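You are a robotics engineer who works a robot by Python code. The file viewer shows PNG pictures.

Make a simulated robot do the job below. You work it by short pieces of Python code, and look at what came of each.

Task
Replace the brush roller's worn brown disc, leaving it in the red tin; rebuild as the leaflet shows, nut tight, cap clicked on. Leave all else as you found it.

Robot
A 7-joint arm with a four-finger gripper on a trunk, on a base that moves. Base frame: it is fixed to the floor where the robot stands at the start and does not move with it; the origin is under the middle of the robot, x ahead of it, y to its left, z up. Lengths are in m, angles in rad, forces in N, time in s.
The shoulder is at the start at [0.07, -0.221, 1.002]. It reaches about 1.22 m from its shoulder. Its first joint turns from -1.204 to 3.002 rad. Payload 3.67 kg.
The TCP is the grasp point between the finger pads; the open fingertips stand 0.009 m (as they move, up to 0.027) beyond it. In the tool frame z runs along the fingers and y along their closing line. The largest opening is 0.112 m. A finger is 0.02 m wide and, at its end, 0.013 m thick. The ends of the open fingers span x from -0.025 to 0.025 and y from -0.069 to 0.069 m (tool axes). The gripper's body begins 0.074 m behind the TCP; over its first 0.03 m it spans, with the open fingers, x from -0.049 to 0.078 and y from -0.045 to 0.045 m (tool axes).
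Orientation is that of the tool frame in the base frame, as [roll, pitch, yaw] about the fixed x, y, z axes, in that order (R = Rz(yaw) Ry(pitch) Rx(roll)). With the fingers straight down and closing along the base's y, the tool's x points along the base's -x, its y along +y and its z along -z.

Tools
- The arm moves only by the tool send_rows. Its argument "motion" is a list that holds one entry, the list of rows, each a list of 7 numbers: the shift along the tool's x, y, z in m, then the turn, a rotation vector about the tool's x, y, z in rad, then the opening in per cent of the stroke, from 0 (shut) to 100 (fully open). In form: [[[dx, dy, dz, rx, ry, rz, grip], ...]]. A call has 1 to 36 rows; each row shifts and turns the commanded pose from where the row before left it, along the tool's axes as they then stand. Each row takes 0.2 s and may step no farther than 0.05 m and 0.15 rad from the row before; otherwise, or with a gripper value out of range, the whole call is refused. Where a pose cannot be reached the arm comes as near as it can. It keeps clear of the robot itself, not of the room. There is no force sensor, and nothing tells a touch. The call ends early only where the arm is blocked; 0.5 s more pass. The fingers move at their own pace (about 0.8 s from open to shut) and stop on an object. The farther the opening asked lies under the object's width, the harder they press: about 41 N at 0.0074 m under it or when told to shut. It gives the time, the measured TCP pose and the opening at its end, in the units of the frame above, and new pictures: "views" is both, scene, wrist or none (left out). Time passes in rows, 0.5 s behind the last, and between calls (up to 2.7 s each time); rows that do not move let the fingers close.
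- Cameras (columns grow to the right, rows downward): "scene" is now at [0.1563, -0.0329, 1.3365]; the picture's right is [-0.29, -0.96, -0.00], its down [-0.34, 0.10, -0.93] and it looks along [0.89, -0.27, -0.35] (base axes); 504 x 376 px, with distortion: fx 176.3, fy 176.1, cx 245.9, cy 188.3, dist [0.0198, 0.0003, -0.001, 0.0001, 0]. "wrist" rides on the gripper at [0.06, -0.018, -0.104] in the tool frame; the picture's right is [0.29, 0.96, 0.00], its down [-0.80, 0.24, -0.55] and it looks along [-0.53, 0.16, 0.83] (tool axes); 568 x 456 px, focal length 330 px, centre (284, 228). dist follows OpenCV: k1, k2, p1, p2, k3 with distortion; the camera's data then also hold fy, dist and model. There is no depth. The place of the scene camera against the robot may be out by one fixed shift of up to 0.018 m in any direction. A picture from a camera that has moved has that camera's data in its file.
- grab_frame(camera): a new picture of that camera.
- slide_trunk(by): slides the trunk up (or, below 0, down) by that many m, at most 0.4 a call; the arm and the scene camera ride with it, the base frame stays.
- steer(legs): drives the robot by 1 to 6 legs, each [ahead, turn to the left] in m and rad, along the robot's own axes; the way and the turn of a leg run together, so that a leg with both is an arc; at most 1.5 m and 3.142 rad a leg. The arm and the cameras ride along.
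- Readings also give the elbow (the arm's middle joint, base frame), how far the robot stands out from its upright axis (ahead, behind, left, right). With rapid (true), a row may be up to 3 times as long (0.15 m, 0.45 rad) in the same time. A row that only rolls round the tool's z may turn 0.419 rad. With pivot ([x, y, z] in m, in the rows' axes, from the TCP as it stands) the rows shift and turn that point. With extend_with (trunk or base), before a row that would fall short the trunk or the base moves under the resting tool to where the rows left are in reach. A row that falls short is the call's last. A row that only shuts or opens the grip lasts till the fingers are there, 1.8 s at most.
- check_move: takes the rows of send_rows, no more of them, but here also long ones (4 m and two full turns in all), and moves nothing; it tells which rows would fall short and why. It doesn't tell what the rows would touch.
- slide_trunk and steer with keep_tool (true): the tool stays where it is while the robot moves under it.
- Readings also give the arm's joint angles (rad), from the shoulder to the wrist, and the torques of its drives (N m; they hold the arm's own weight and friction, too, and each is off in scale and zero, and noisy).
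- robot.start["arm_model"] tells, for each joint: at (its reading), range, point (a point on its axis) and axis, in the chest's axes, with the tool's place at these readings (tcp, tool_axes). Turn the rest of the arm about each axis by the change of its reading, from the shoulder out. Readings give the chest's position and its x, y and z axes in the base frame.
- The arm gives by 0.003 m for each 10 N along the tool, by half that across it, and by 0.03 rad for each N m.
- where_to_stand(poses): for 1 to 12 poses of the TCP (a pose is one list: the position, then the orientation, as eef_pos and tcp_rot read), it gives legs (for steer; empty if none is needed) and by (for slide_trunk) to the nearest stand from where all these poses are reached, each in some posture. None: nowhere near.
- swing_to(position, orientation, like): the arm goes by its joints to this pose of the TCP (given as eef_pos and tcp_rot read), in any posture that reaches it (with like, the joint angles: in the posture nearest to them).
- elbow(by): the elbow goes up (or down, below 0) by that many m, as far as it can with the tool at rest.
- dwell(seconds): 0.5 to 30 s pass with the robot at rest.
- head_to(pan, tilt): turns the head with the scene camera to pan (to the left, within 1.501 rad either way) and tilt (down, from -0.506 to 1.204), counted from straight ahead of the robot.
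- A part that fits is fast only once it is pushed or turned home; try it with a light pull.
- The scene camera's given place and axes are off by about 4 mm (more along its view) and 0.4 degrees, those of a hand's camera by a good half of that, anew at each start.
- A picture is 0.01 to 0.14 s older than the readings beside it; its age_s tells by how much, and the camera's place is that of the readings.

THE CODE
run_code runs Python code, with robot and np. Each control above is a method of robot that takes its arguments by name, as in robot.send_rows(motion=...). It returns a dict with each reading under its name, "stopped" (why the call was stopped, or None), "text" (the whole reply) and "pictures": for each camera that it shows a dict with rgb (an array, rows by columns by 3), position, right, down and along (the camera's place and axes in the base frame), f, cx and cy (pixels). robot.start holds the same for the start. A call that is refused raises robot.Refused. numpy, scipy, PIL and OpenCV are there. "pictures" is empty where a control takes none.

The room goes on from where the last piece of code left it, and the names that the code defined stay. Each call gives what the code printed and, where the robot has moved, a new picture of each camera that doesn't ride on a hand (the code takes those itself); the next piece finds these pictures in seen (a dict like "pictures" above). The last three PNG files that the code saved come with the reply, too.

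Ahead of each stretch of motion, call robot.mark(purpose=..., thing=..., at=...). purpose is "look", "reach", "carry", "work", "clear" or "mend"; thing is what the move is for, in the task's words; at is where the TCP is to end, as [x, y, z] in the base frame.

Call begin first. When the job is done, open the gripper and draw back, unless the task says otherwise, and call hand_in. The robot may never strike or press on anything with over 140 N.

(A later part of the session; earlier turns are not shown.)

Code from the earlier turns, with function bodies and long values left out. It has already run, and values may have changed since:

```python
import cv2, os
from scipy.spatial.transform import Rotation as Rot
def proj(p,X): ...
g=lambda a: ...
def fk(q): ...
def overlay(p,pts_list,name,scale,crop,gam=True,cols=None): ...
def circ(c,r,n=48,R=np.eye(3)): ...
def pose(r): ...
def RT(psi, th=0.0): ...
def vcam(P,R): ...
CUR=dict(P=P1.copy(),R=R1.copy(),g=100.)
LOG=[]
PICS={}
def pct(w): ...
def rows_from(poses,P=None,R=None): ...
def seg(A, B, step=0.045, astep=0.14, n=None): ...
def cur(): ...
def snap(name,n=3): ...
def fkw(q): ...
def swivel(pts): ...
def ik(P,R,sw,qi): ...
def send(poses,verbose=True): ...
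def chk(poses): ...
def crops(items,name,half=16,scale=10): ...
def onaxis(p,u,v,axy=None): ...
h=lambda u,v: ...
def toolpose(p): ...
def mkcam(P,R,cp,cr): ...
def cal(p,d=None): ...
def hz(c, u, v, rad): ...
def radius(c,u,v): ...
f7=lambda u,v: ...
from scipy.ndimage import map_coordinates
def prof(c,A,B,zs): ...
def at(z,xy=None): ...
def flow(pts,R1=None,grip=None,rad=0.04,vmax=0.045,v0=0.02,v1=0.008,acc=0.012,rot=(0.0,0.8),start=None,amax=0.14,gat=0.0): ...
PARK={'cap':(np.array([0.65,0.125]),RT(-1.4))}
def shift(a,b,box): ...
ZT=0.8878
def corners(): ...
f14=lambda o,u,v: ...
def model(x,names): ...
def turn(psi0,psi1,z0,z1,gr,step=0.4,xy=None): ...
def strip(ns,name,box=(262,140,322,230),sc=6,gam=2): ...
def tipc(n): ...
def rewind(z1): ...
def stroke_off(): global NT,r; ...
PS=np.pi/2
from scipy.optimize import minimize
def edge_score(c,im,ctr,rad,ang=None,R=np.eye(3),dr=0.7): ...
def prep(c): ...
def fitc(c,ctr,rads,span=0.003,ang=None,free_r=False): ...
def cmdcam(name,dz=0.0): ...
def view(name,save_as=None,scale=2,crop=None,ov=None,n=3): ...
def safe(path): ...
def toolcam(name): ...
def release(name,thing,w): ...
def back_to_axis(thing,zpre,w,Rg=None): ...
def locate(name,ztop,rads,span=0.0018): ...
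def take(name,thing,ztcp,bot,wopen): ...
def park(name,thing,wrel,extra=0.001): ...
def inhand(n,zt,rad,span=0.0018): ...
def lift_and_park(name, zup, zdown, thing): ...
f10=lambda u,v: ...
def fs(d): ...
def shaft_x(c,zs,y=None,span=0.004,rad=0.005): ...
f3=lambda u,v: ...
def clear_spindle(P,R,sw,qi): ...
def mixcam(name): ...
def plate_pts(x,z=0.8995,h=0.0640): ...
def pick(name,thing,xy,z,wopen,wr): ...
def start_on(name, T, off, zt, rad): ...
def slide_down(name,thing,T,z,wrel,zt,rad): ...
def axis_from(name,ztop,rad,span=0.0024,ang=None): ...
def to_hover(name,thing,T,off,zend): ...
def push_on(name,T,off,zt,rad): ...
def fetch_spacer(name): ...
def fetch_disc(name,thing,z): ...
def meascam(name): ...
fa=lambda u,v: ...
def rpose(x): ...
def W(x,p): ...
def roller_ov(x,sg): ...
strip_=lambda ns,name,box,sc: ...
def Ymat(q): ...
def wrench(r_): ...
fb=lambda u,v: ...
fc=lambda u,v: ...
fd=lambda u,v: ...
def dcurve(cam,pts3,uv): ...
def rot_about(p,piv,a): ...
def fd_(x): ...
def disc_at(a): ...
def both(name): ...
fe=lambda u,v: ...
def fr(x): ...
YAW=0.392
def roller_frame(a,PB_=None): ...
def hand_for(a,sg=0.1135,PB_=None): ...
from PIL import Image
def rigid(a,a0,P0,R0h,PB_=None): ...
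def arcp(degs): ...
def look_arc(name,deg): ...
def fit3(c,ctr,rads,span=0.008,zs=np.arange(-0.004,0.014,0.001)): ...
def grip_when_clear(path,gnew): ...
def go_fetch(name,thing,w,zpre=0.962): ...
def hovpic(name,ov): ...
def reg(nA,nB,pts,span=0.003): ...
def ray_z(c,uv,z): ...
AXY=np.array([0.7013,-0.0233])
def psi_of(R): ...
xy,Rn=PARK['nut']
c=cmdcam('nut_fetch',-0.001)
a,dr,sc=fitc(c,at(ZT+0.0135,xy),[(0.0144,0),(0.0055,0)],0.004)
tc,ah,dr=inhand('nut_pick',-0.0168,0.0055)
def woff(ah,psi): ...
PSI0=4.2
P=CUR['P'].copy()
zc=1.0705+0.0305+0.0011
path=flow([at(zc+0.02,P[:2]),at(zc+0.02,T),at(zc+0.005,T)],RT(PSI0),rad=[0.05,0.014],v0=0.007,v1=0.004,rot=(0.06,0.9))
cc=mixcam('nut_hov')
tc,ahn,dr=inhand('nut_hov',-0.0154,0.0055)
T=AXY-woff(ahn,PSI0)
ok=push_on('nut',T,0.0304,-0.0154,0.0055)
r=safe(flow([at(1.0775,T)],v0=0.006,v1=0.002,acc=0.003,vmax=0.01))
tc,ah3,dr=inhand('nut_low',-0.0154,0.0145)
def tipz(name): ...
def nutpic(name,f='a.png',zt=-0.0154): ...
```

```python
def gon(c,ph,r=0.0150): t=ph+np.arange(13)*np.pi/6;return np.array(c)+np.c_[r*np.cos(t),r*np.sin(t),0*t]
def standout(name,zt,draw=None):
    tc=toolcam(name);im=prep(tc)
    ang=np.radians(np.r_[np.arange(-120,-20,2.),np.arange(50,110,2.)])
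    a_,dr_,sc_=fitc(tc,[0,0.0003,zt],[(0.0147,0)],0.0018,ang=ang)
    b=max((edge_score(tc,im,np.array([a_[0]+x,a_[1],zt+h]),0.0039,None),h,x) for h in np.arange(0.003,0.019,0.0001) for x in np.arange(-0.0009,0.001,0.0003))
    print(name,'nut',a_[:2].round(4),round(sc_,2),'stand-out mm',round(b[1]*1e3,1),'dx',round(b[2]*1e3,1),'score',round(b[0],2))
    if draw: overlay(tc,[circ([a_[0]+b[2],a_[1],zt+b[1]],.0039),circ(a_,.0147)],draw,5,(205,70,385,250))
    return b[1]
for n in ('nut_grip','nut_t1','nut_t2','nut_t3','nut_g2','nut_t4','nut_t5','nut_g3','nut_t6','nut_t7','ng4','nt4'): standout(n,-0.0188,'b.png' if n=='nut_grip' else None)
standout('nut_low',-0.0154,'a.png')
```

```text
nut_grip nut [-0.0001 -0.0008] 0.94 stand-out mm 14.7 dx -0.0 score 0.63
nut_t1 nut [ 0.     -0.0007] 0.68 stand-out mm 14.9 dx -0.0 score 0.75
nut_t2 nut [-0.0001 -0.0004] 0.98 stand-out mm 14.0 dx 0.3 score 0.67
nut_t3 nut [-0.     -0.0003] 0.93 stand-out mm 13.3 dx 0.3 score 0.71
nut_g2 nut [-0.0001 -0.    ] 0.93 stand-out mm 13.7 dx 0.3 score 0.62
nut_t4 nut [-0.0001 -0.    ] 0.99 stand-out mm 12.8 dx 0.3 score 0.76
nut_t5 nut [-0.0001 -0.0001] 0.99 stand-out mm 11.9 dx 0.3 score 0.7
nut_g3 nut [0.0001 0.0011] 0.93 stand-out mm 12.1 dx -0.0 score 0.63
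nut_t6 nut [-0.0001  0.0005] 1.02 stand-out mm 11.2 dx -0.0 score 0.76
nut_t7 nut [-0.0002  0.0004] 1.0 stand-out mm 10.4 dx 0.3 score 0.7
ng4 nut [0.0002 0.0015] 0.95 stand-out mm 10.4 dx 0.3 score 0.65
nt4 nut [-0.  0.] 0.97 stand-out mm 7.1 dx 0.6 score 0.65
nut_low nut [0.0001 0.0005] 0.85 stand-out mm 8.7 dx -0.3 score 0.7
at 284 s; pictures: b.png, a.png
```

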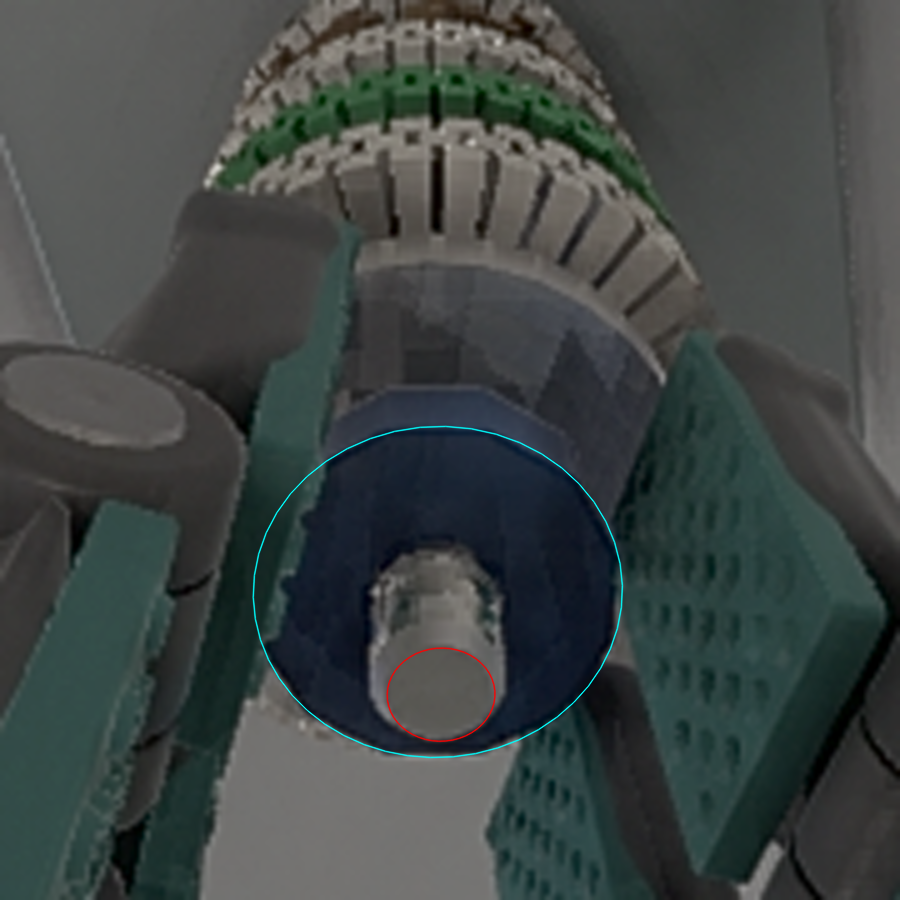

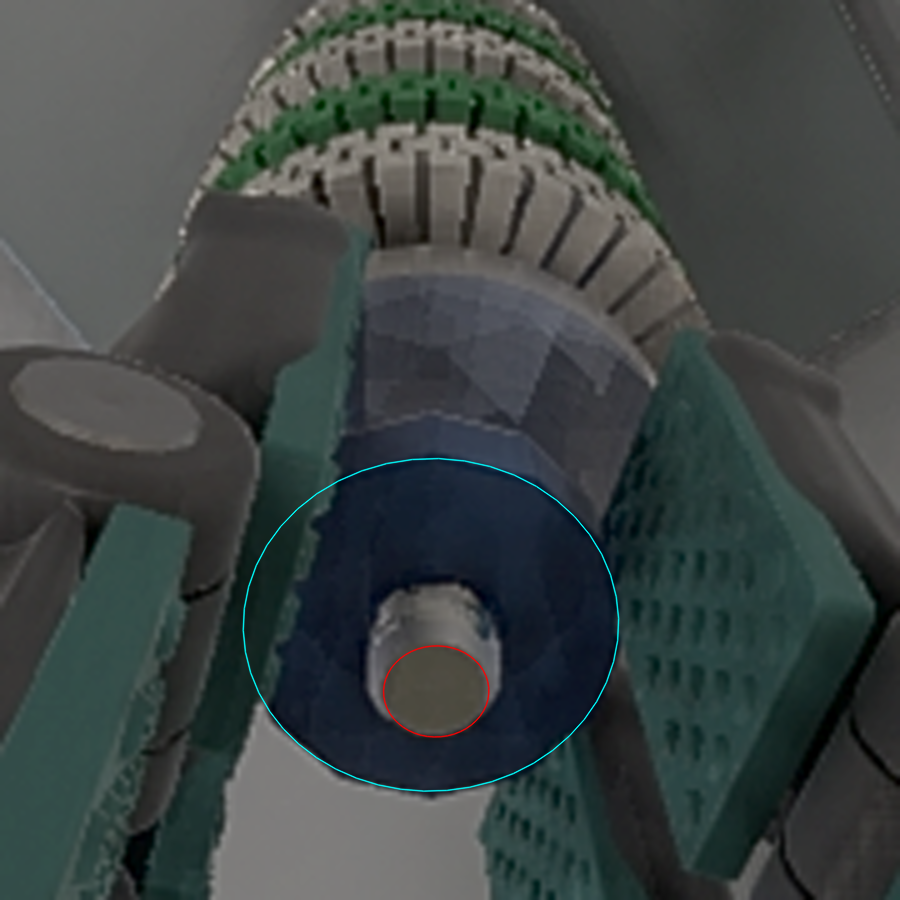

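```python
PSI1=-2.084
def screw(p0,p1,z0,z1,ah_,step=0.4,gr=0):
    n=int(np.ceil(abs(p1-p0)/step));out=[]
    for k in range(1,n+1):
        p=p0+(p1-p0)*k/n;out.append((at(z0+(z1-z0)*k/n,AXY-woff(ah_,p)),RT(p),gr))
    return out
robot.mark(purpose='work',thing='nut',at=at(1.072).tolist())
r=safe([(at(1.076,T),CUR['R'],0),(at(1.0748,T),CUR['R'],0)]);print(wrench(r));view('nut_s0',n=3);standout('nut_s0',-0.0154,'a.png')
pth=screw(PSI0,PSI0-np.pi,1.0748,1.0740,ahn)
x=robot.check_move(motion=[rows_from(pth)]);print(x['text']);print(np.round(rows_from(pth)[0],4))
```

```text
t 284.9 cmd [ 0.7016 -0.0227  1.0748] err mm [-1.  -0.5  0.5] rot mrad [-2.  3. -3.] w 0.0256 q [ 2.16  1.12  1.07  2.08 -1.33 -1.49 -2.85] tq [ 27.4 -16.6  14.3  -3.9  -0.    0.9   0.3]
(array([-4.1, -1.9, -2.9,  0.7, -0.1,  0.8,  0. ]), array([-1.6, -5.8,  8.1,  0.6, -0.1,  0. ]))
nut_s0 nut [-0.      0.0007] 0.93 stand-out mm 9.1 dx -0.0 score 0.69
every row is in reach
[-0.      0.0003  0.0001  0.     -0.      0.3927  0.    ]
at 285 s; pictures: scene, a.png
```

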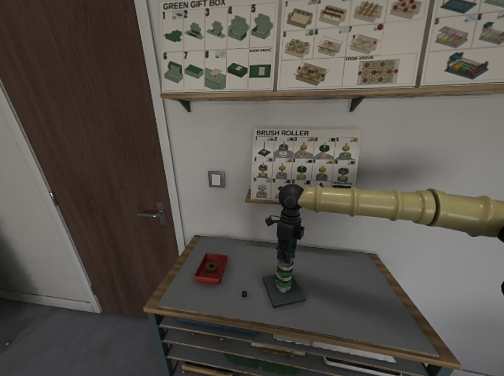

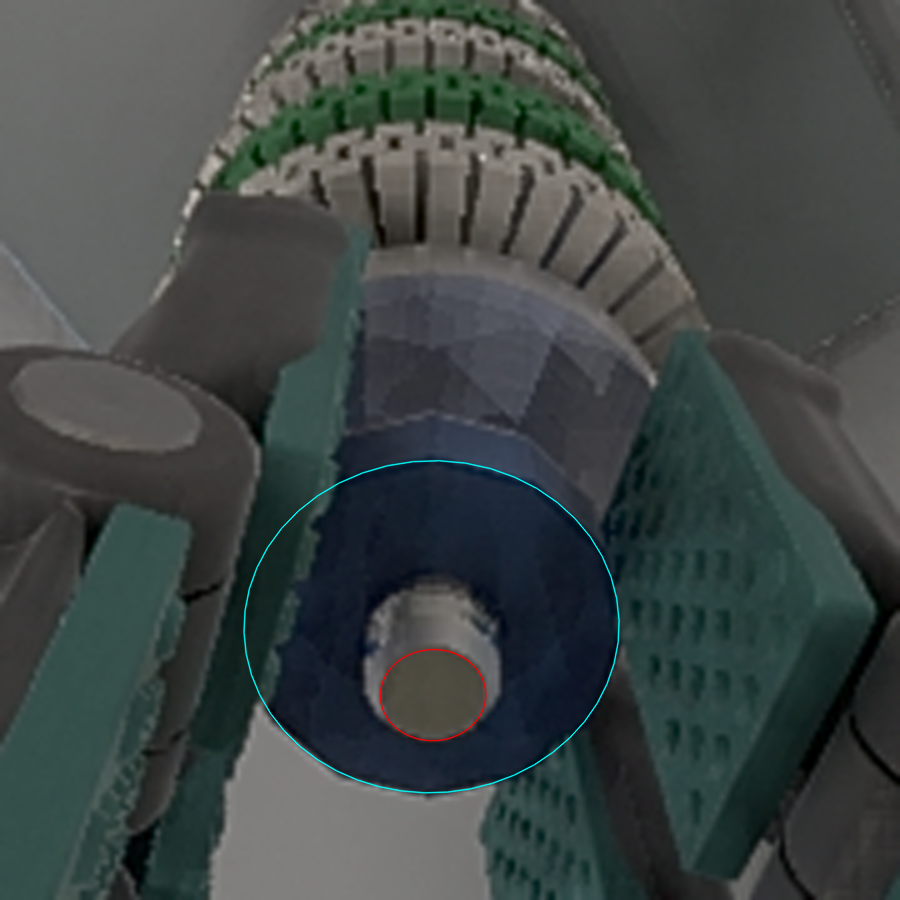

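```python
r=safe(screw(PSI0,PSI1,1.0750,1.0738,ahn));print(wrench(r));view('nut_s1',n=3);standout('nut_s1',-0.0154,'a.png')
cc=mixcam('nut_s1');overlay(cc,[plate_pts([*AXY,YAW]),circ(at(1.0327),.029)],'b.png',2,(0,0,568,456))
```

```text
t 289.3 cmd [ 0.7016 -0.0227  1.0738] err mm [-1.7 -0.1  1.2] rot mrad [ 1. -1. -1.] w 0.0256 q [ 2.74  0.51  0.12  2.09 -0.74 -0.81  3.01] tq [ 27.7 -13.2   9.7  -9.2   0.3   0.7   0.4]
(array([-2.9,  2.1,  1.5,  1.1,  0.2,  0.6,  0.1]), array([-0.2, -4.2,  5.1,  0.3,  0.1,  0.1]))
nut_s1 nut [0.     0.0006] 0.88 stand-out mm 10.8 dx -0.0 score 0.62
at 289 s; pictures: scene, a.png, b.png
```

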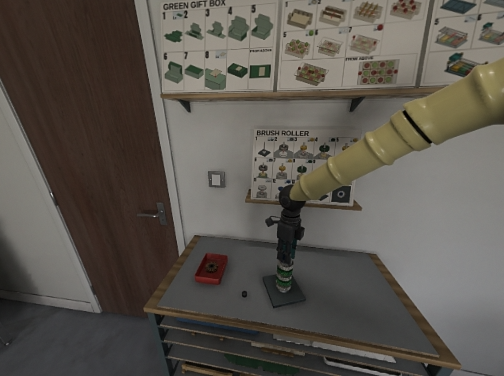

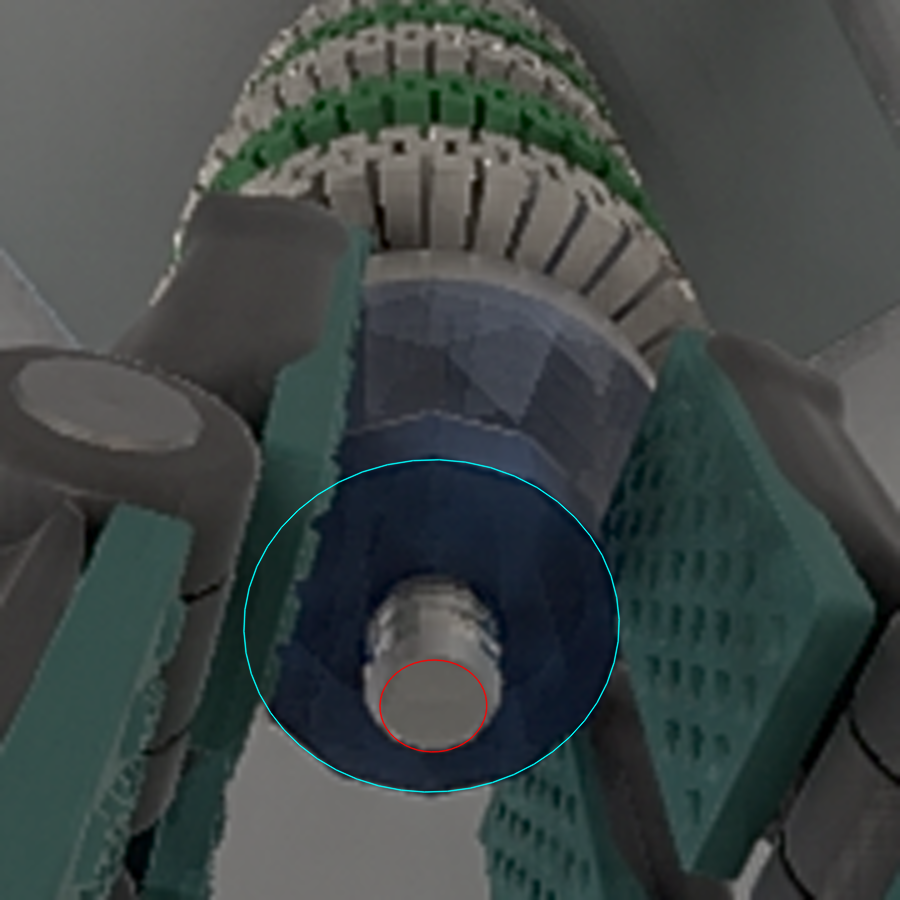

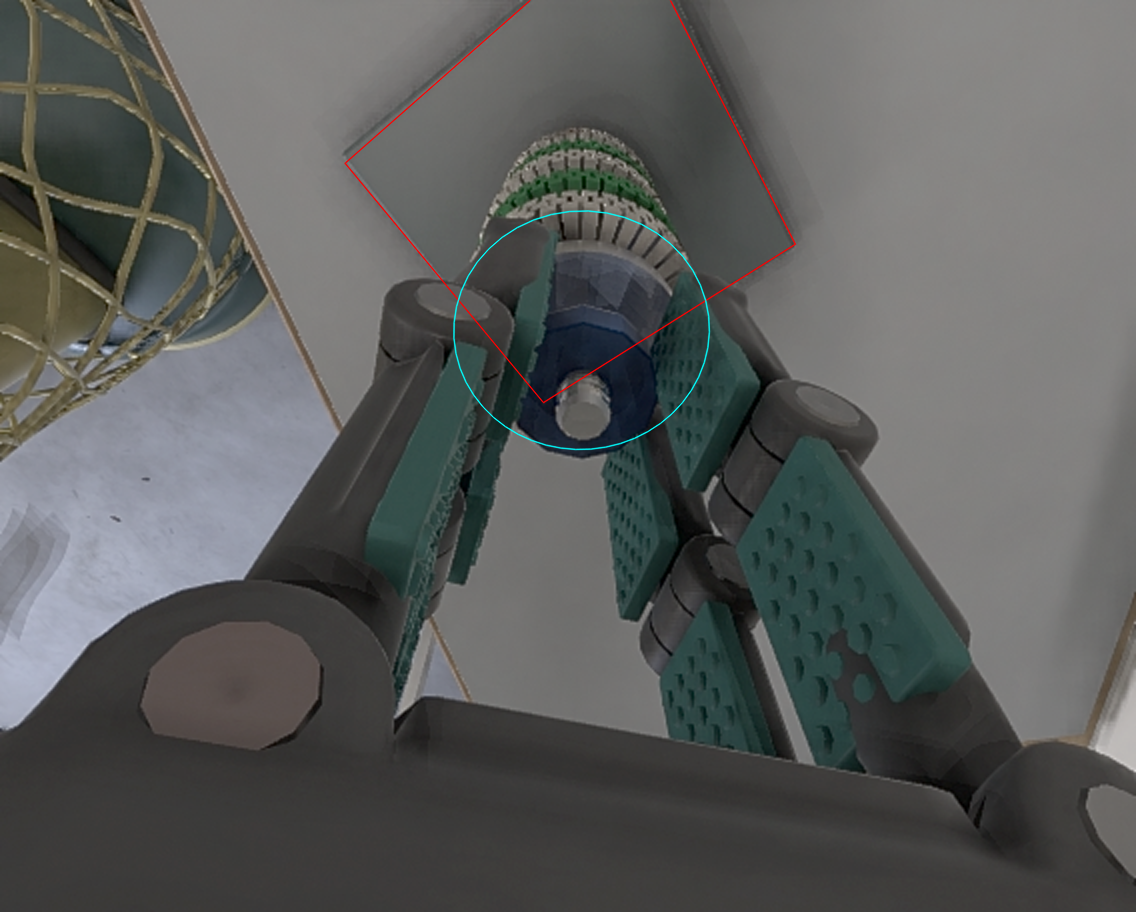

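```python
def regrip(p0,p1,z,w=0.040):
    P=CUR['P'].copy()
    path=[(P,CUR['R'],pct(w))]
    path+=turn(p0,p1,P[2],z,pct(w),step=0.415)
    path+=[(at(z),RT(p1),pct(w)),(at(z),RT(p1),0)]
    return safe(path)
robot.mark(purpose='work',thing='nut',at=at(1.0731).tolist())
r=regrip(PSI1,PSI0,1.0745);print(wrench(r));view('nut_r2',n=3);standout('nut_r2',-0.0137)
assert 0.024<r['grip_width']<0.029
PSI2=PSI0-11*np.pi/6
r=safe(turn(PSI0,PSI2,1.0743,1.0727,0,step=0.415));print(wrench(r));view('nut_s2',n=3);standout('nut_s2',-0.0137,'a.png')
cc=mixcam('nut_s2');overlay(cc,[plate_pts([*AXY,YAW]),circ(at(1.0327),.029)],'b.png',2,(0,0,568,456))
```

```text
t 294.4 cmd [ 0.7013 -0.0233  1.0745] err mm [-1.2 -1.7 -1.9] rot mrad [-2. -1.  4.] w 0.0265 q [ 2.31  1.07  0.87  2.09 -1.29 -1.4  -2.88] tq [ 30.5 -18.1  16.4  -5.3  -0.2   0.5   0.3]
(array([-0.7, -0.5, -0.3,  0.1, -0.2,  0.4,  0. ]), array([-0.5, -1.7,  1.9,  0. ,  0.2,  0. ]))
nut_r2 nut [-0.0002 -0.0003] 0.91 stand-out mm 10.5 dx -0.0 score 0.66
t 297.8 cmd [ 0.7013 -0.0233  1.0727] err mm [-2.3 -0.8 -1.3] rot mrad [ 0. -3. -1.] w 0.0258 q [ 2.71  0.63  0.22  2.09 -0.91 -0.91  2.62] tq [ 29.3 -17.6  10.9  -7.8   0.3  -0.1   0.3]
(array([-1.4, -0.3,  0.3,  1.7,  0.2, -0.2, -0. ]), array([ 2. , -2. ,  2. ,  0.5,  0.1, -0. ]))
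nut_s2 nut [-0.0001  0.0001] 0.79 stand-out mm 12.1 dx -0.3 score 0.65
at 298 s; pictures: scene, a.png, b.png
```

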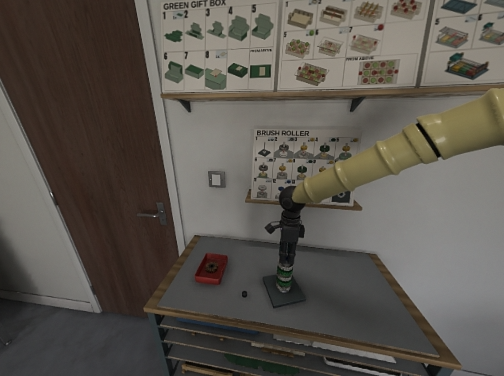

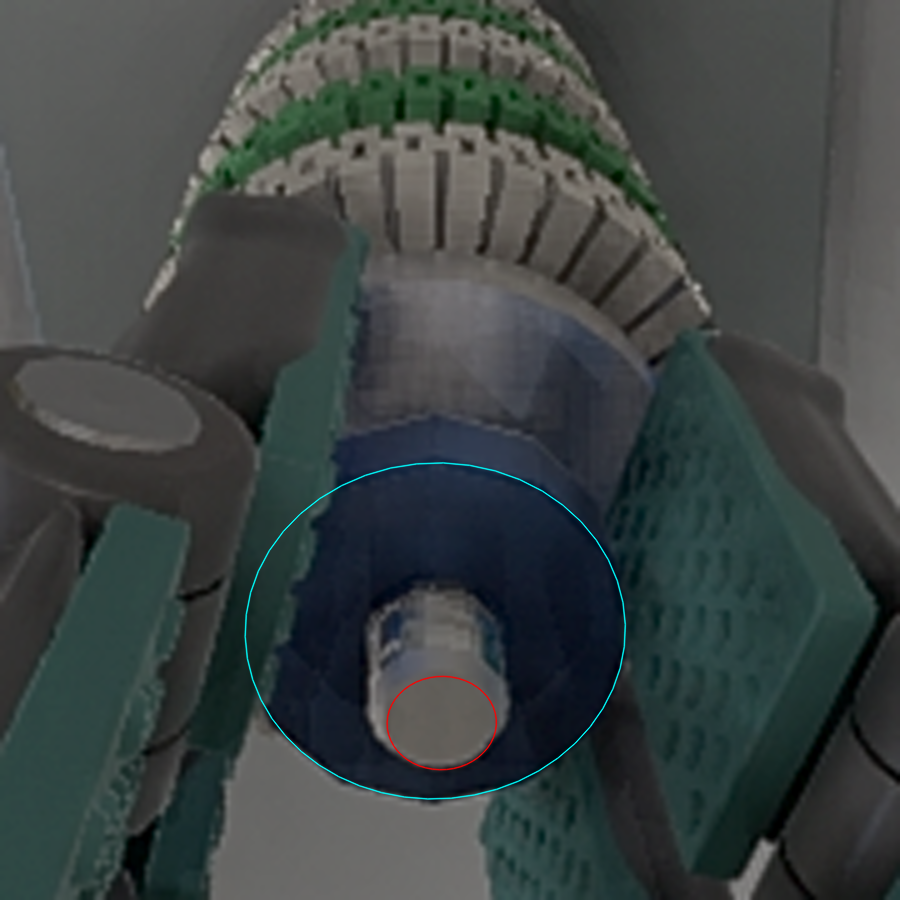

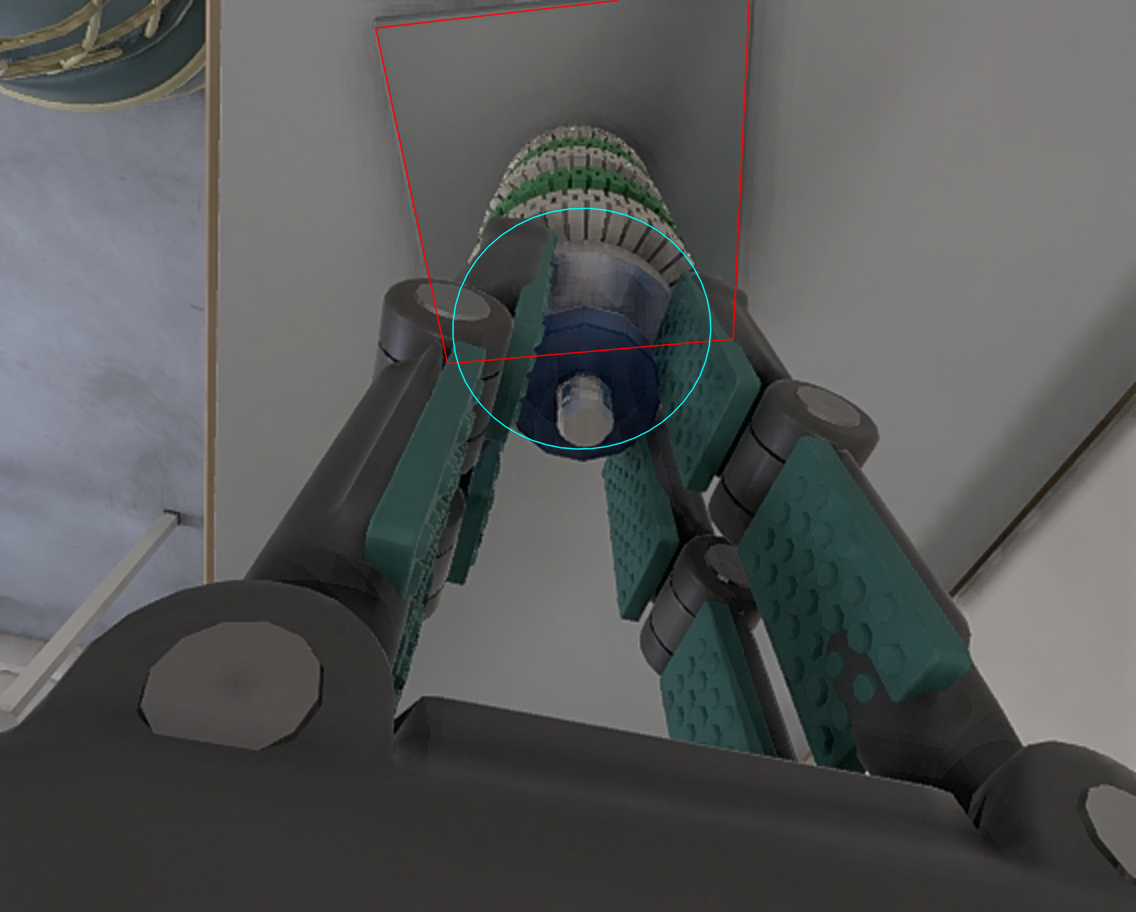

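```python
robot.mark(purpose='work',thing='nut',at=at(1.0714).tolist())
r=regrip(PSI2,PSI0,1.0731);print(wrench(r));view('nut_r3',n=3);standout('nut_r3',-0.0137)
assert 0.024<r['grip_width']<0.029
r=safe(turn(PSI0,PSI2,1.0729,1.0713,0,step=0.415));print(wrench(r));view('nut_s3',n=3);standout('nut_s3',-0.0137,'a.png')
cc=mixcam('nut_s3');overlay(cc,[plate_pts([*AXY,YAW]),circ(at(1.0327),.029)],'b.png',2,(0,0,568,456))
```

```text
t 302.0 cmd [ 0.7013 -0.0233  1.0731] err mm [-2.   0.  -2.7] rot mrad [ 1. -1.  5.] w 0.0262 q [ 2.31  1.07  0.88  2.09 -1.3  -1.39 -2.88] tq [ 31.7 -18.2  15.9  -5.1  -0.1   0.1   0.2]
(array([ 0.5, -0.7, -0.8,  0.2, -0.2,  0. , -0.1]), array([-0.1, -0.7,  1. ,  0.2,  0.2, -0.1]))
nut_r3 nut [-0.0002  0.0007] 0.92 stand-out mm 12.0 dx -0.0 score 0.71
t 305.4 cmd [ 0.7013 -0.0233  1.0713] err mm [-1.8 -0.1 -1.7] rot mrad [ 3. -4.  3.] w 0.026 q [ 2.7   0.66  0.24  2.09 -0.93 -0.92  2.63] tq [ 31.2 -17.1   9.3  -9.9  -0.2  -0.3   0.4]
(array([ 0.4,  0.5, -1.6, -0.6, -0.3, -0.4,  0.2]), array([-0.4,  3.9, -0.6, -0.3,  0.1,  0.2]))
nut_s3 nut [0.0002 0.0005] 0.77 stand-out mm 13.6 dx -0.3 score 0.64
at 305 s; pictures: scene, a.png, b.png
```

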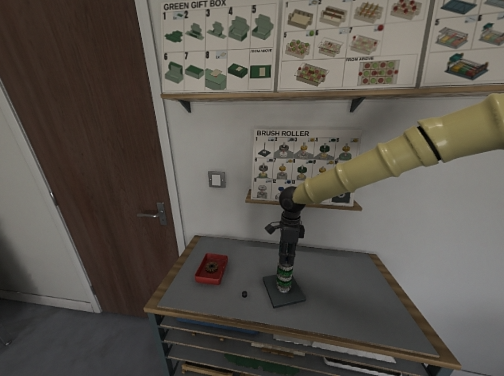

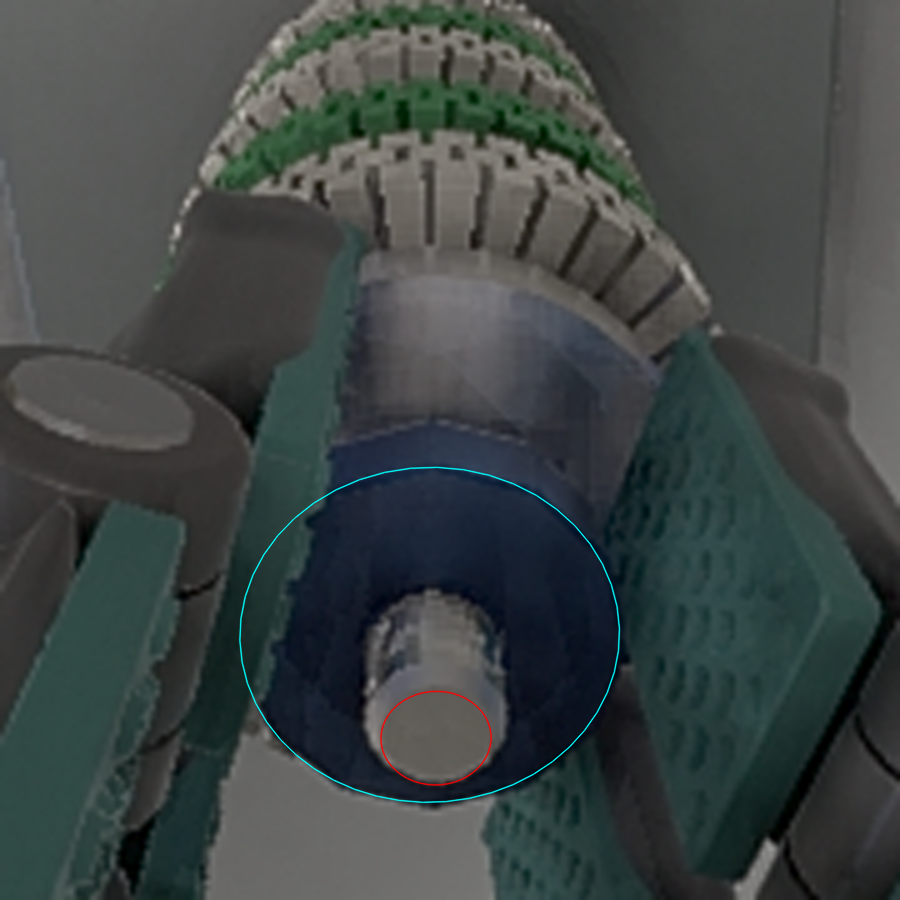

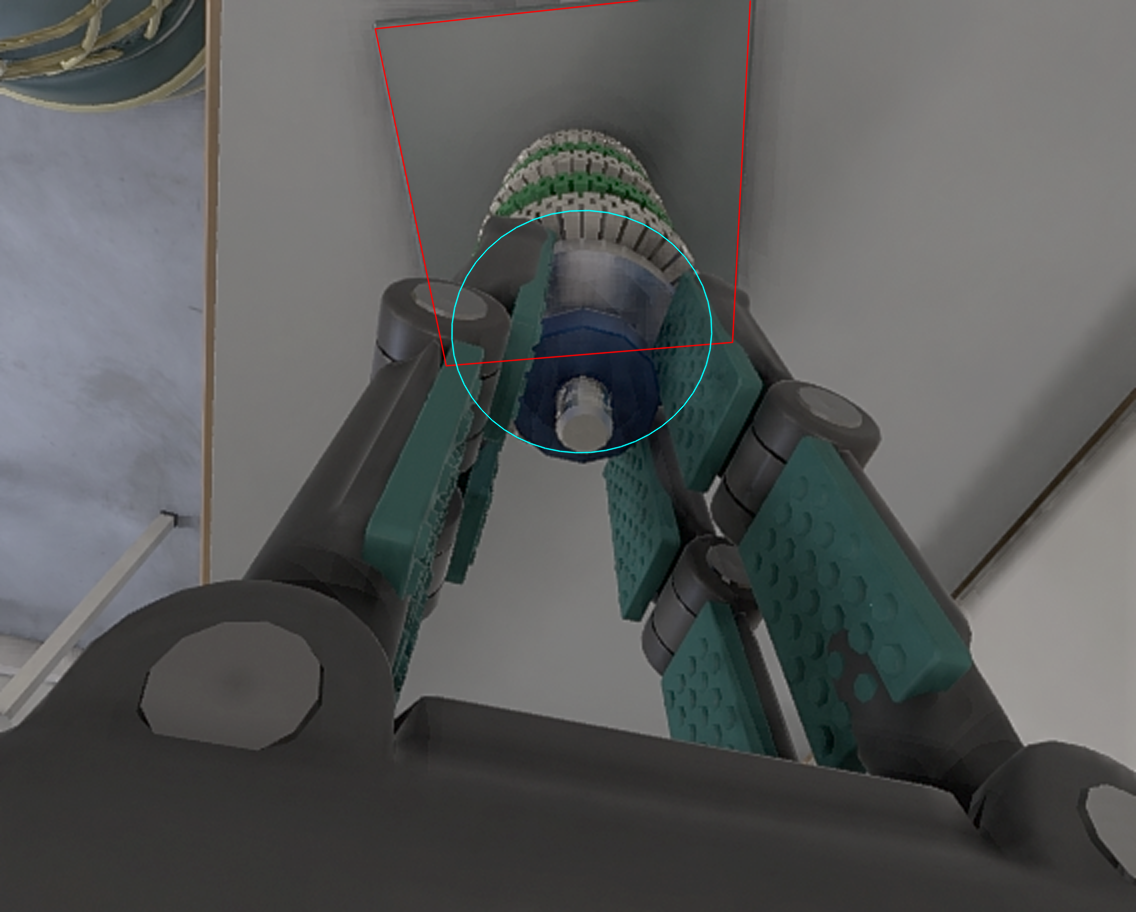

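```python
def plate_fit(name,y0,f=None,span=0.5):
    c=mixcam(name);c['position']=c['position']+[0,0,PICS[name]['meas'][0][2]-PICS[name]['cmd'][0][2]+0.001]
    im=prep(c);t=np.linspace(0.03,0.97,60)[:,None]
    s_=lambda q:np.stack([map_coordinates(im[...,k],[q[:,1],q[:,0]],order=1,mode='nearest') for k in range(3)],1)
    def sc(x):
        Pp=plate_pts(x);tot=[]
        for i in range(4):
            A,B=Pp[i],Pp[i+1];pts=A+(B-A)*t;q=proj(c,pts);d=q[-1]-q[0];n=np.array([-d[1],d[0]])/np.linalg.norm(d)
            m=(q[:,1]>2)&(q[:,0]>2)&(q[:,0]<565)&~((q[:,0]>185)&(q[:,0]<385)&(q[:,1]>132))&~((q[:,0]>232)&(q[:,0]<350)&(q[:,1]>60))&(q[:,1]<185)
            if m.any(): tot.append(np.linalg.norm(s_(q[m]+0.8*n)-s_(q[m]-0.8*n),axis=1)**0.7)
        return np.concatenate(tot).mean() if tot else 0
    b=max((sc([AXY[0]+dx,AXY[1]+dy,y]),dx,dy,y) for y in np.arange(y0-span,y0+0.1,0.01) for dx in (-0.0015,0,0.0015) for dy in (-0.0015,0,0.0015))
    x0=np.array([AXY[0]+b[1],AXY[1]+b[2],b[3]]);s=minimize(lambda x:-sc(x),x0,method='Nelder-Mead',options=dict(initial_simplex=np.vstack([x0,x0+np.diag([5e-4,5e-4,5e-3])]),xatol=1e-5,fatol=1e-6))
    print(name,'plate',s.x[:2].round(4),'yaw deg',round(np.degrees(s.x[2]),1),'score',round(-s.fun,2))
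    if f: overlay(c,[plate_pts(s.x)],f,3,(130,0,460,260))
    return s.x
for n in ('nut_s1','nut_r2','nut_s2','nut_r3','nut_s3'): plate_fit(n,YAW)
robot.mark(purpose='work',thing='nut',at=at(1.0705).tolist())
r=regrip(PSI2,PSI0,1.0720);print(wrench(r));view('nut_r4',n=3);standout('nut_r4',-0.014)
assert 0.024<r['grip_width']<0.029
PS4=PSI0-4.4
r=safe(turn(PSI0,PS4,1.0715,1.0665,0,step=0.4));print(wrench(r));view('nut_s4',n=3);standout('nut_s4',-0.014,'a.png');plate_fit('nut_s4',YAW,'b.png')
```

```text
nut_s1 plate [ 0.7011 -0.023 ] yaw deg 21.3 score 0.36
nut_r2 plate [ 0.7013 -0.023 ] yaw deg 21.9 score 0.35
nut_s2 plate [ 0.701  -0.0228] yaw deg 21.8 score 0.38
nut_r3 plate [ 0.7009 -0.0235] yaw deg 21.9 score 0.35
nut_s3 plate [ 0.7012 -0.0235] yaw deg 21.7 score 0.39
t 309.7 cmd [ 0.7013 -0.0233  1.072 ] err mm [-2.3 -0.2 -2. ] rot mrad [-0. -1.  1.] w 0.0276 q [ 2.3   1.07  0.88  2.09 -1.3  -1.4  -2.88] tq [ 30.6 -18.3  16.2  -4.9   0.1   0.5   0.4]
(array([-0.5, -0.9, -0.6,  0.4,  0. ,  0.4,  0.1]), array([ 0.1, -2.5,  2.1,  0.2,  0.1,  0.1]))
nut_r4 nut [ 0.0005 -0.0005] 0.92 stand-out mm 13.2 dx -0.3 score 0.72
t 312.4 cmd [ 0.7013 -0.0233  1.0665] err mm [-0.4  0.4  2.6] rot mrad [ -2. -11.   8.] w 0.0276 q [ 2.59  0.86  0.46  2.09 -1.13 -1.13  1.42] tq [ 24.5 -18.6   9.8  -4.1   0.8   0.3   0.5]
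(array([-6.7,  0.8, -4.3,  3.6,  0.8,  0.2,  0.2]), array([ 2.4, -1.1, 11.9, -0.2, -0.1,  0.2]))
nut_s4 nut [ 0.0002 -0.0005] 0.84 stand-out mm 14.6 dx -0.0 score 0.82
nut_s4 plate [ 0.7    -0.0229] yaw deg 22.3 score 0.24
at 312 s; pictures: scene, a.png, b.png
```

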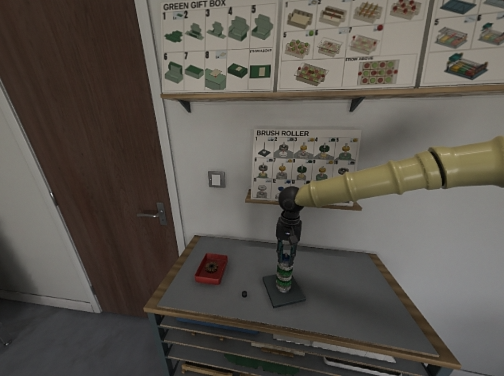

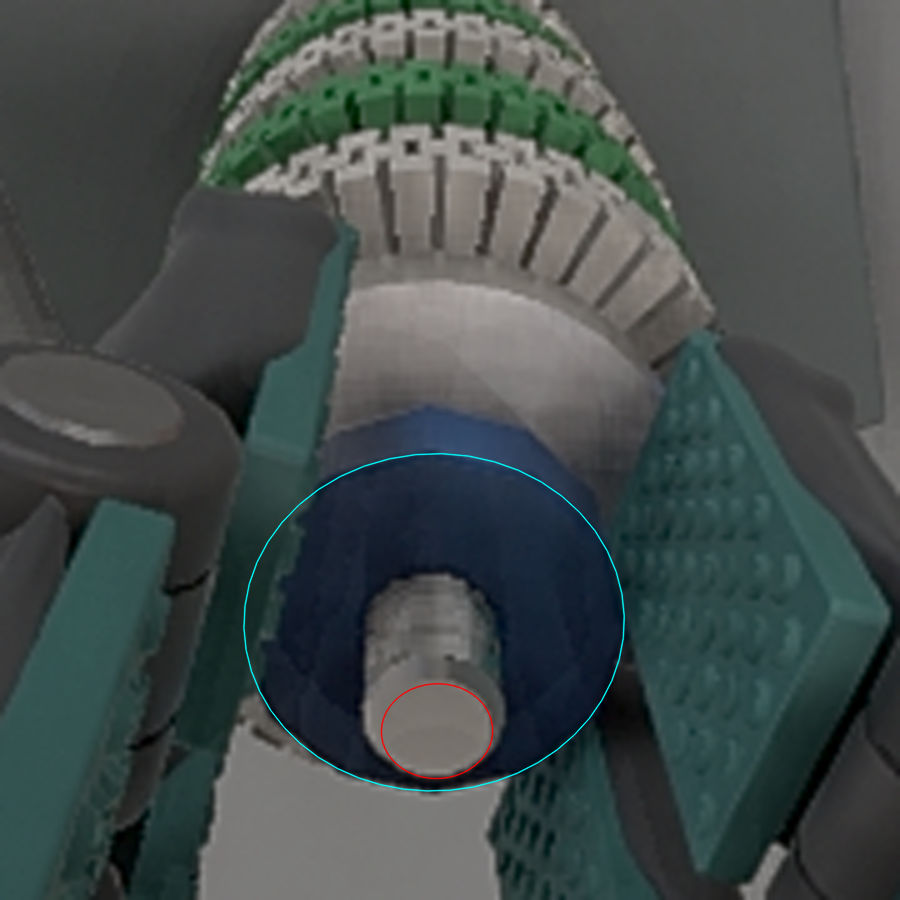

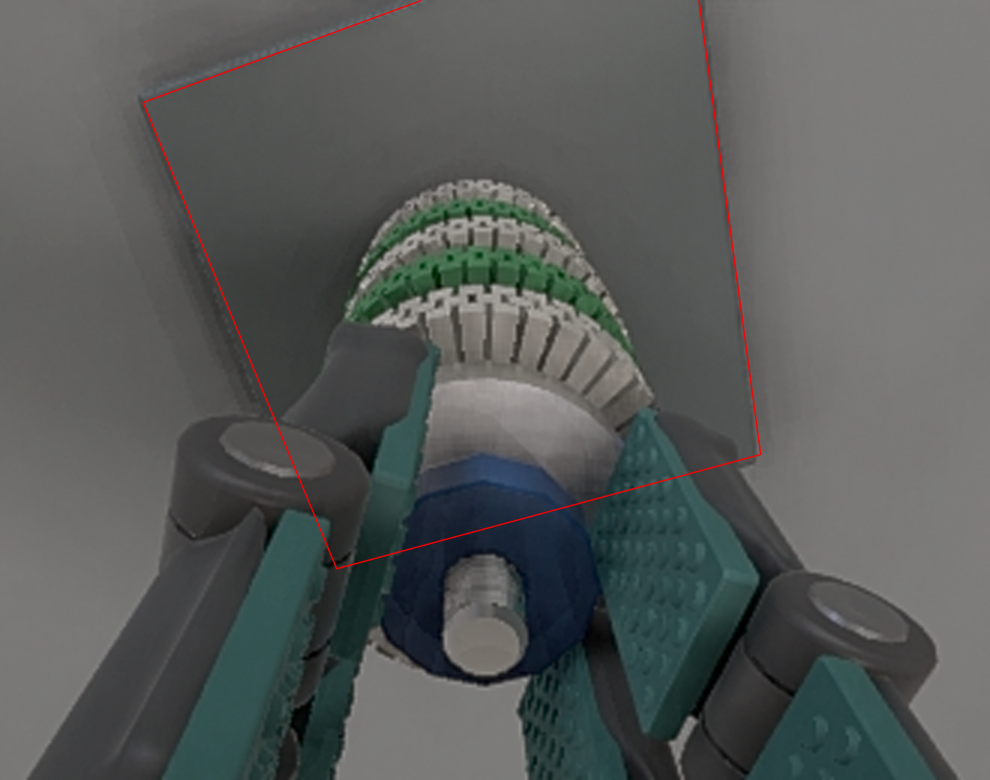

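```python
def tighten_steps(p,n,z,dp=0.38,tag='nut_f'):
    for k in range(n):
        p1=max(p-dp,-2.0)
        r=safe(turn(p,p1,CUR['P'][2],z,0,step=0.2));p=p1;nm=f'{tag}{k}'
        view(nm,n=3);w=wrench(r)[1];so=standout(nm,-0.014,'a.png');x=plate_fit(nm,np.radians(22),'b.png')
        ez=Rot.from_matrix(pose(r)[1]@CUR['R'].T).as_rotvec()[2]
        print('  psi',round(p,2),'wrench',w,'yaw lag mrad',round(ez*1e3))
        if x[2]<np.radians(19.5) or w[5]>0.55 or p<=-2.0: break
    return p
PS5=tighten_steps(PS4,4,1.0635,dp=0.45)
```

```text
t 313.3 cmd [ 0.7013 -0.0233  1.0635] err mm [-0.4  0.   5.6] rot mrad [-4. -6.  7.] w 0.0276 q [ 2.62  0.81  0.4   2.09 -1.09 -1.08  1.83] tq [ 20.  -17.6   8.2  -3.    1.3   1.    0.5]
nut_f0 nut [ 0.0005 -0.0006] 0.68 stand-out mm 14.8 dx -0.3 score 0.73
nut_f0 plate [ 0.701  -0.0232] yaw deg 20.6 score 0.26
  psi -0.65 wrench [ 1.4 -4.8 19.5 -0.2 -0.6  0.2] yaw lag mrad 7
t 314.2 cmd [ 0.7013 -0.0233  1.0635] err mm [-1.2 -0.2  6.3] rot mrad [-6. -8.  4.] w 0.0276 q [ 2.66  0.75  0.34  2.09 -1.03 -1.02  2.25] tq [ 20.  -18.    7.6  -3.5   0.8   0.6   0.4]
nut_f1 nut [ 0.0002 -0.0005] 0.83 stand-out mm 14.8 dx -0.0 score 0.71
nut_f1 plate [ 0.7009 -0.0235] yaw deg 21.4 score 0.3
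  psi -1.1 wrench [ 0.3 -5.3 19.5  0.4 -0.5  0.1] yaw lag mrad 4
t 315.2 cmd [ 0.7013 -0.0233  1.0635] err mm [-1.5 -0.4  6.3] rot mrad [-6. -4.  7.] w 0.0276 q [ 2.69  0.68  0.26  2.09 -0.96 -0.95  2.64] tq [ 20.  -16.5   6.2  -3.5   0.9   0.8   0.5]
nut_f2 nut [ 0.0005 -0.0006] 0.84 stand-out mm 14.8 dx -0.3 score 0.65
nut_f2 plate [ 0.7008 -0.023 ] yaw deg 21.2 score 0.37
  psi -1.55 wrench [ 1.3 -2.9 20.2 -0.4 -0.2  0.2] yaw lag mrad 7
t 316.4 cmd [ 0.7013 -0.0233  1.0635] err mm [-1.5 -0.5  6.7] rot mrad [-2. -5. -1.] w 0.0267 q [ 2.73  0.5   0.12  2.09 -0.75 -0.8   2.93] tq [ 21.4 -13.6   5.   -6.    0.3   0.8   0.4]
nut_f3 nut [ 0.     -0.0001] 0.85 stand-out mm 14.6 dx -0.0 score 0.61
nut_f3 plate [ 0.7009 -0.0234] yaw deg 21.8 score 0.35
  psi -2.0 wrench [-1.1 -2.3 18.  -0.2 -0.   0.1] yaw lag mrad -1
at 316 s; pictures: scene, a.png, b.png
```

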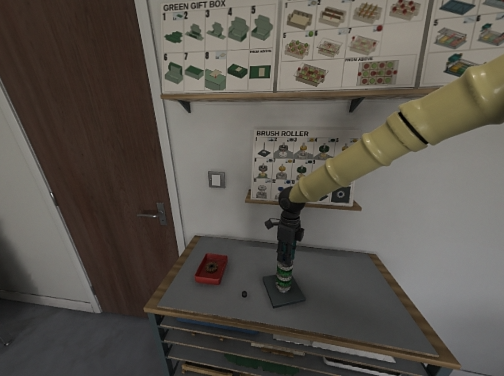

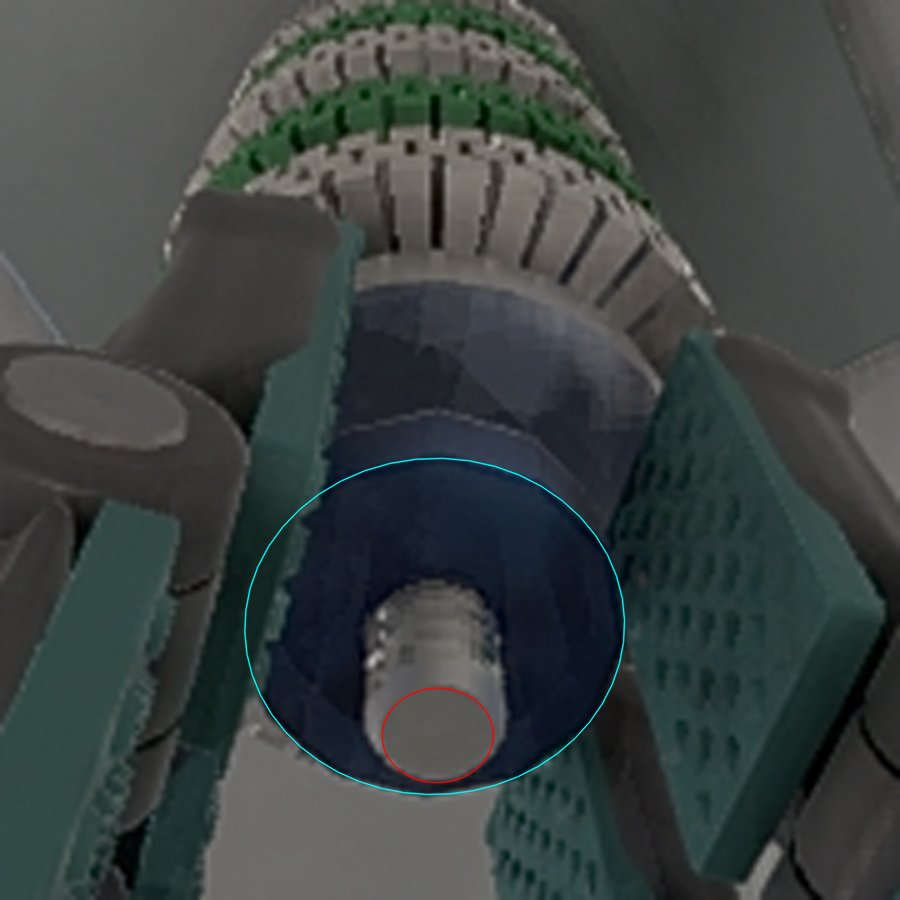

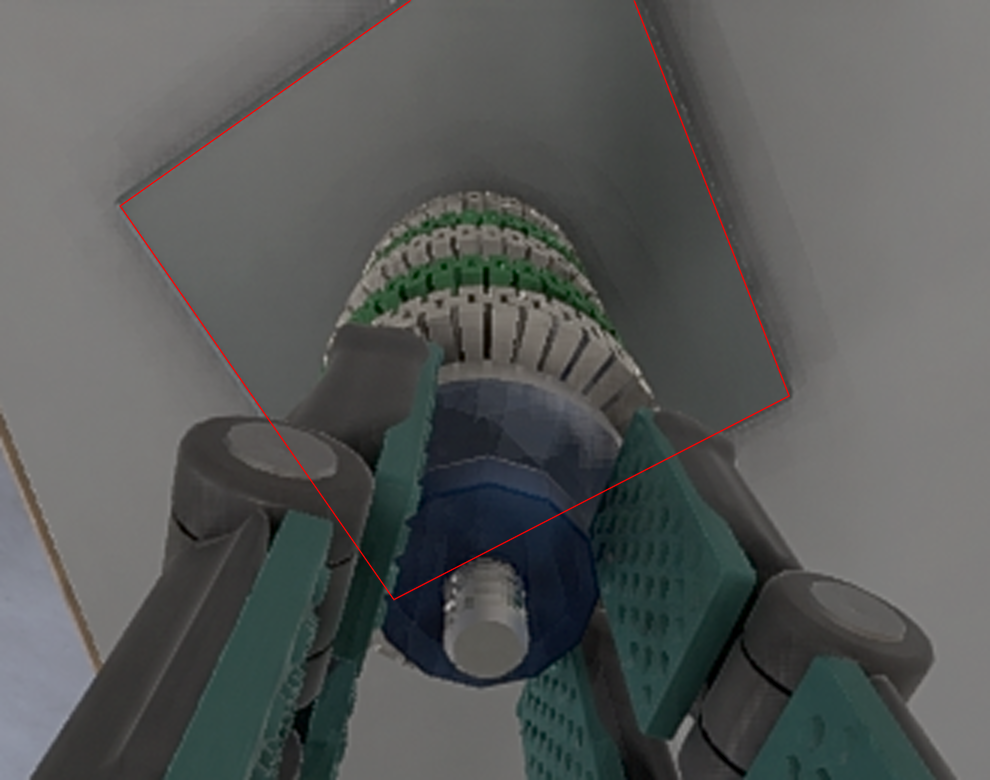

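```python
def phase(name,zt=-0.014):
    tc=toolcam(name);im=prep(tc)
    s_=lambda q:np.stack([map_coordinates(im[...,k],[q[:,1],q[:,0]],order=1,mode='nearest') for k in range(3)],1)
    def sc(x):
        ctr=np.array([x[0],x[1],zt]);V=gon(ctr,x[2]-np.pi/2,x[3]);tot=[]
        for i in range(12):
            mid=(V[i]+V[i+1])/2-ctr;an=np.degrees(np.arctan2(mid[1],mid[0]))
            if not(-130<an<-25 or 40<an<115): continue
            q=proj(tc,V[i]+(V[i+1]-V[i])*np.linspace(0,1,12)[:,None]);d=q[-1]-q[0];n=np.array([-d[1],d[0]])/np.linalg.norm(d)
            tot.append(np.linalg.norm(s_(q+.7*n)-s_(q-.7*n),axis=1)**0.7)
        return np.concatenate(tot).mean()
    b=max((sc([x,y,p,0.015]),x,y,p) for x in np.arange(-0.0006,0.0007,0.0003) for y in np.arange(-0.001,0.001,0.0003) for p in np.radians(np.arange(-15,15,1.5)))
    x0=np.r_[b[1:],0.015];s=minimize(lambda x:-sc(x),x0,method='Nelder-Mead',options=dict(initial_simplex=np.vstack([x0,x0+np.diag([2e-4,2e-4,2e-2,1e-4])])))
    print(name,s.x[:2].round(4),'phase deg',round(np.degrees(s.x[2]),1),'r',round(s.x[3],4),round(-s.fun,2),'w',PICS[name]['w'])
ims=[]
for n in ('nut_r4','nut_s4','nut_f0','nut_f1','nut_f2','nut_f3'):
    phase(n)
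    im=cv2.resize(g(PICS[n]['rgb'])[95:245,225:375],None,fx=3,fy=3,interpolation=cv2.INTER_CUBIC).copy()
    cv2.putText(im,n,(5,20),0,0.7,(255,255,0),2);ims.append(im)
Image.fromarray(np.vstack([np.hstack(ims[i:i+3]) for i in (0,3)])).save('a.png')
```

```text
nut_r4 [ 0.0002 -0.0004] phase deg -9.7 r 0.0152 1.02 w 0.0276
nut_s4 [ 0.0002 -0.0005] phase deg -9.1 r 0.015 0.91 w 0.0276
nut_f0 [ 0.0005 -0.0004] phase deg 10.0 r 0.0149 0.75 w 0.0276
nut_f1 [ 0.0007 -0.0004] phase deg -10.0 r 0.0149 0.86 w 0.0276
nut_f2 [ 0.0005 -0.0006] phase deg -10.0 r 0.015 0.91 w 0.0276
nut_f3 [ 0.0002 -0.0002] phase deg -10.0 r 0.015 0.88 w 0.0267
at 316 s; pictures: a.png
```

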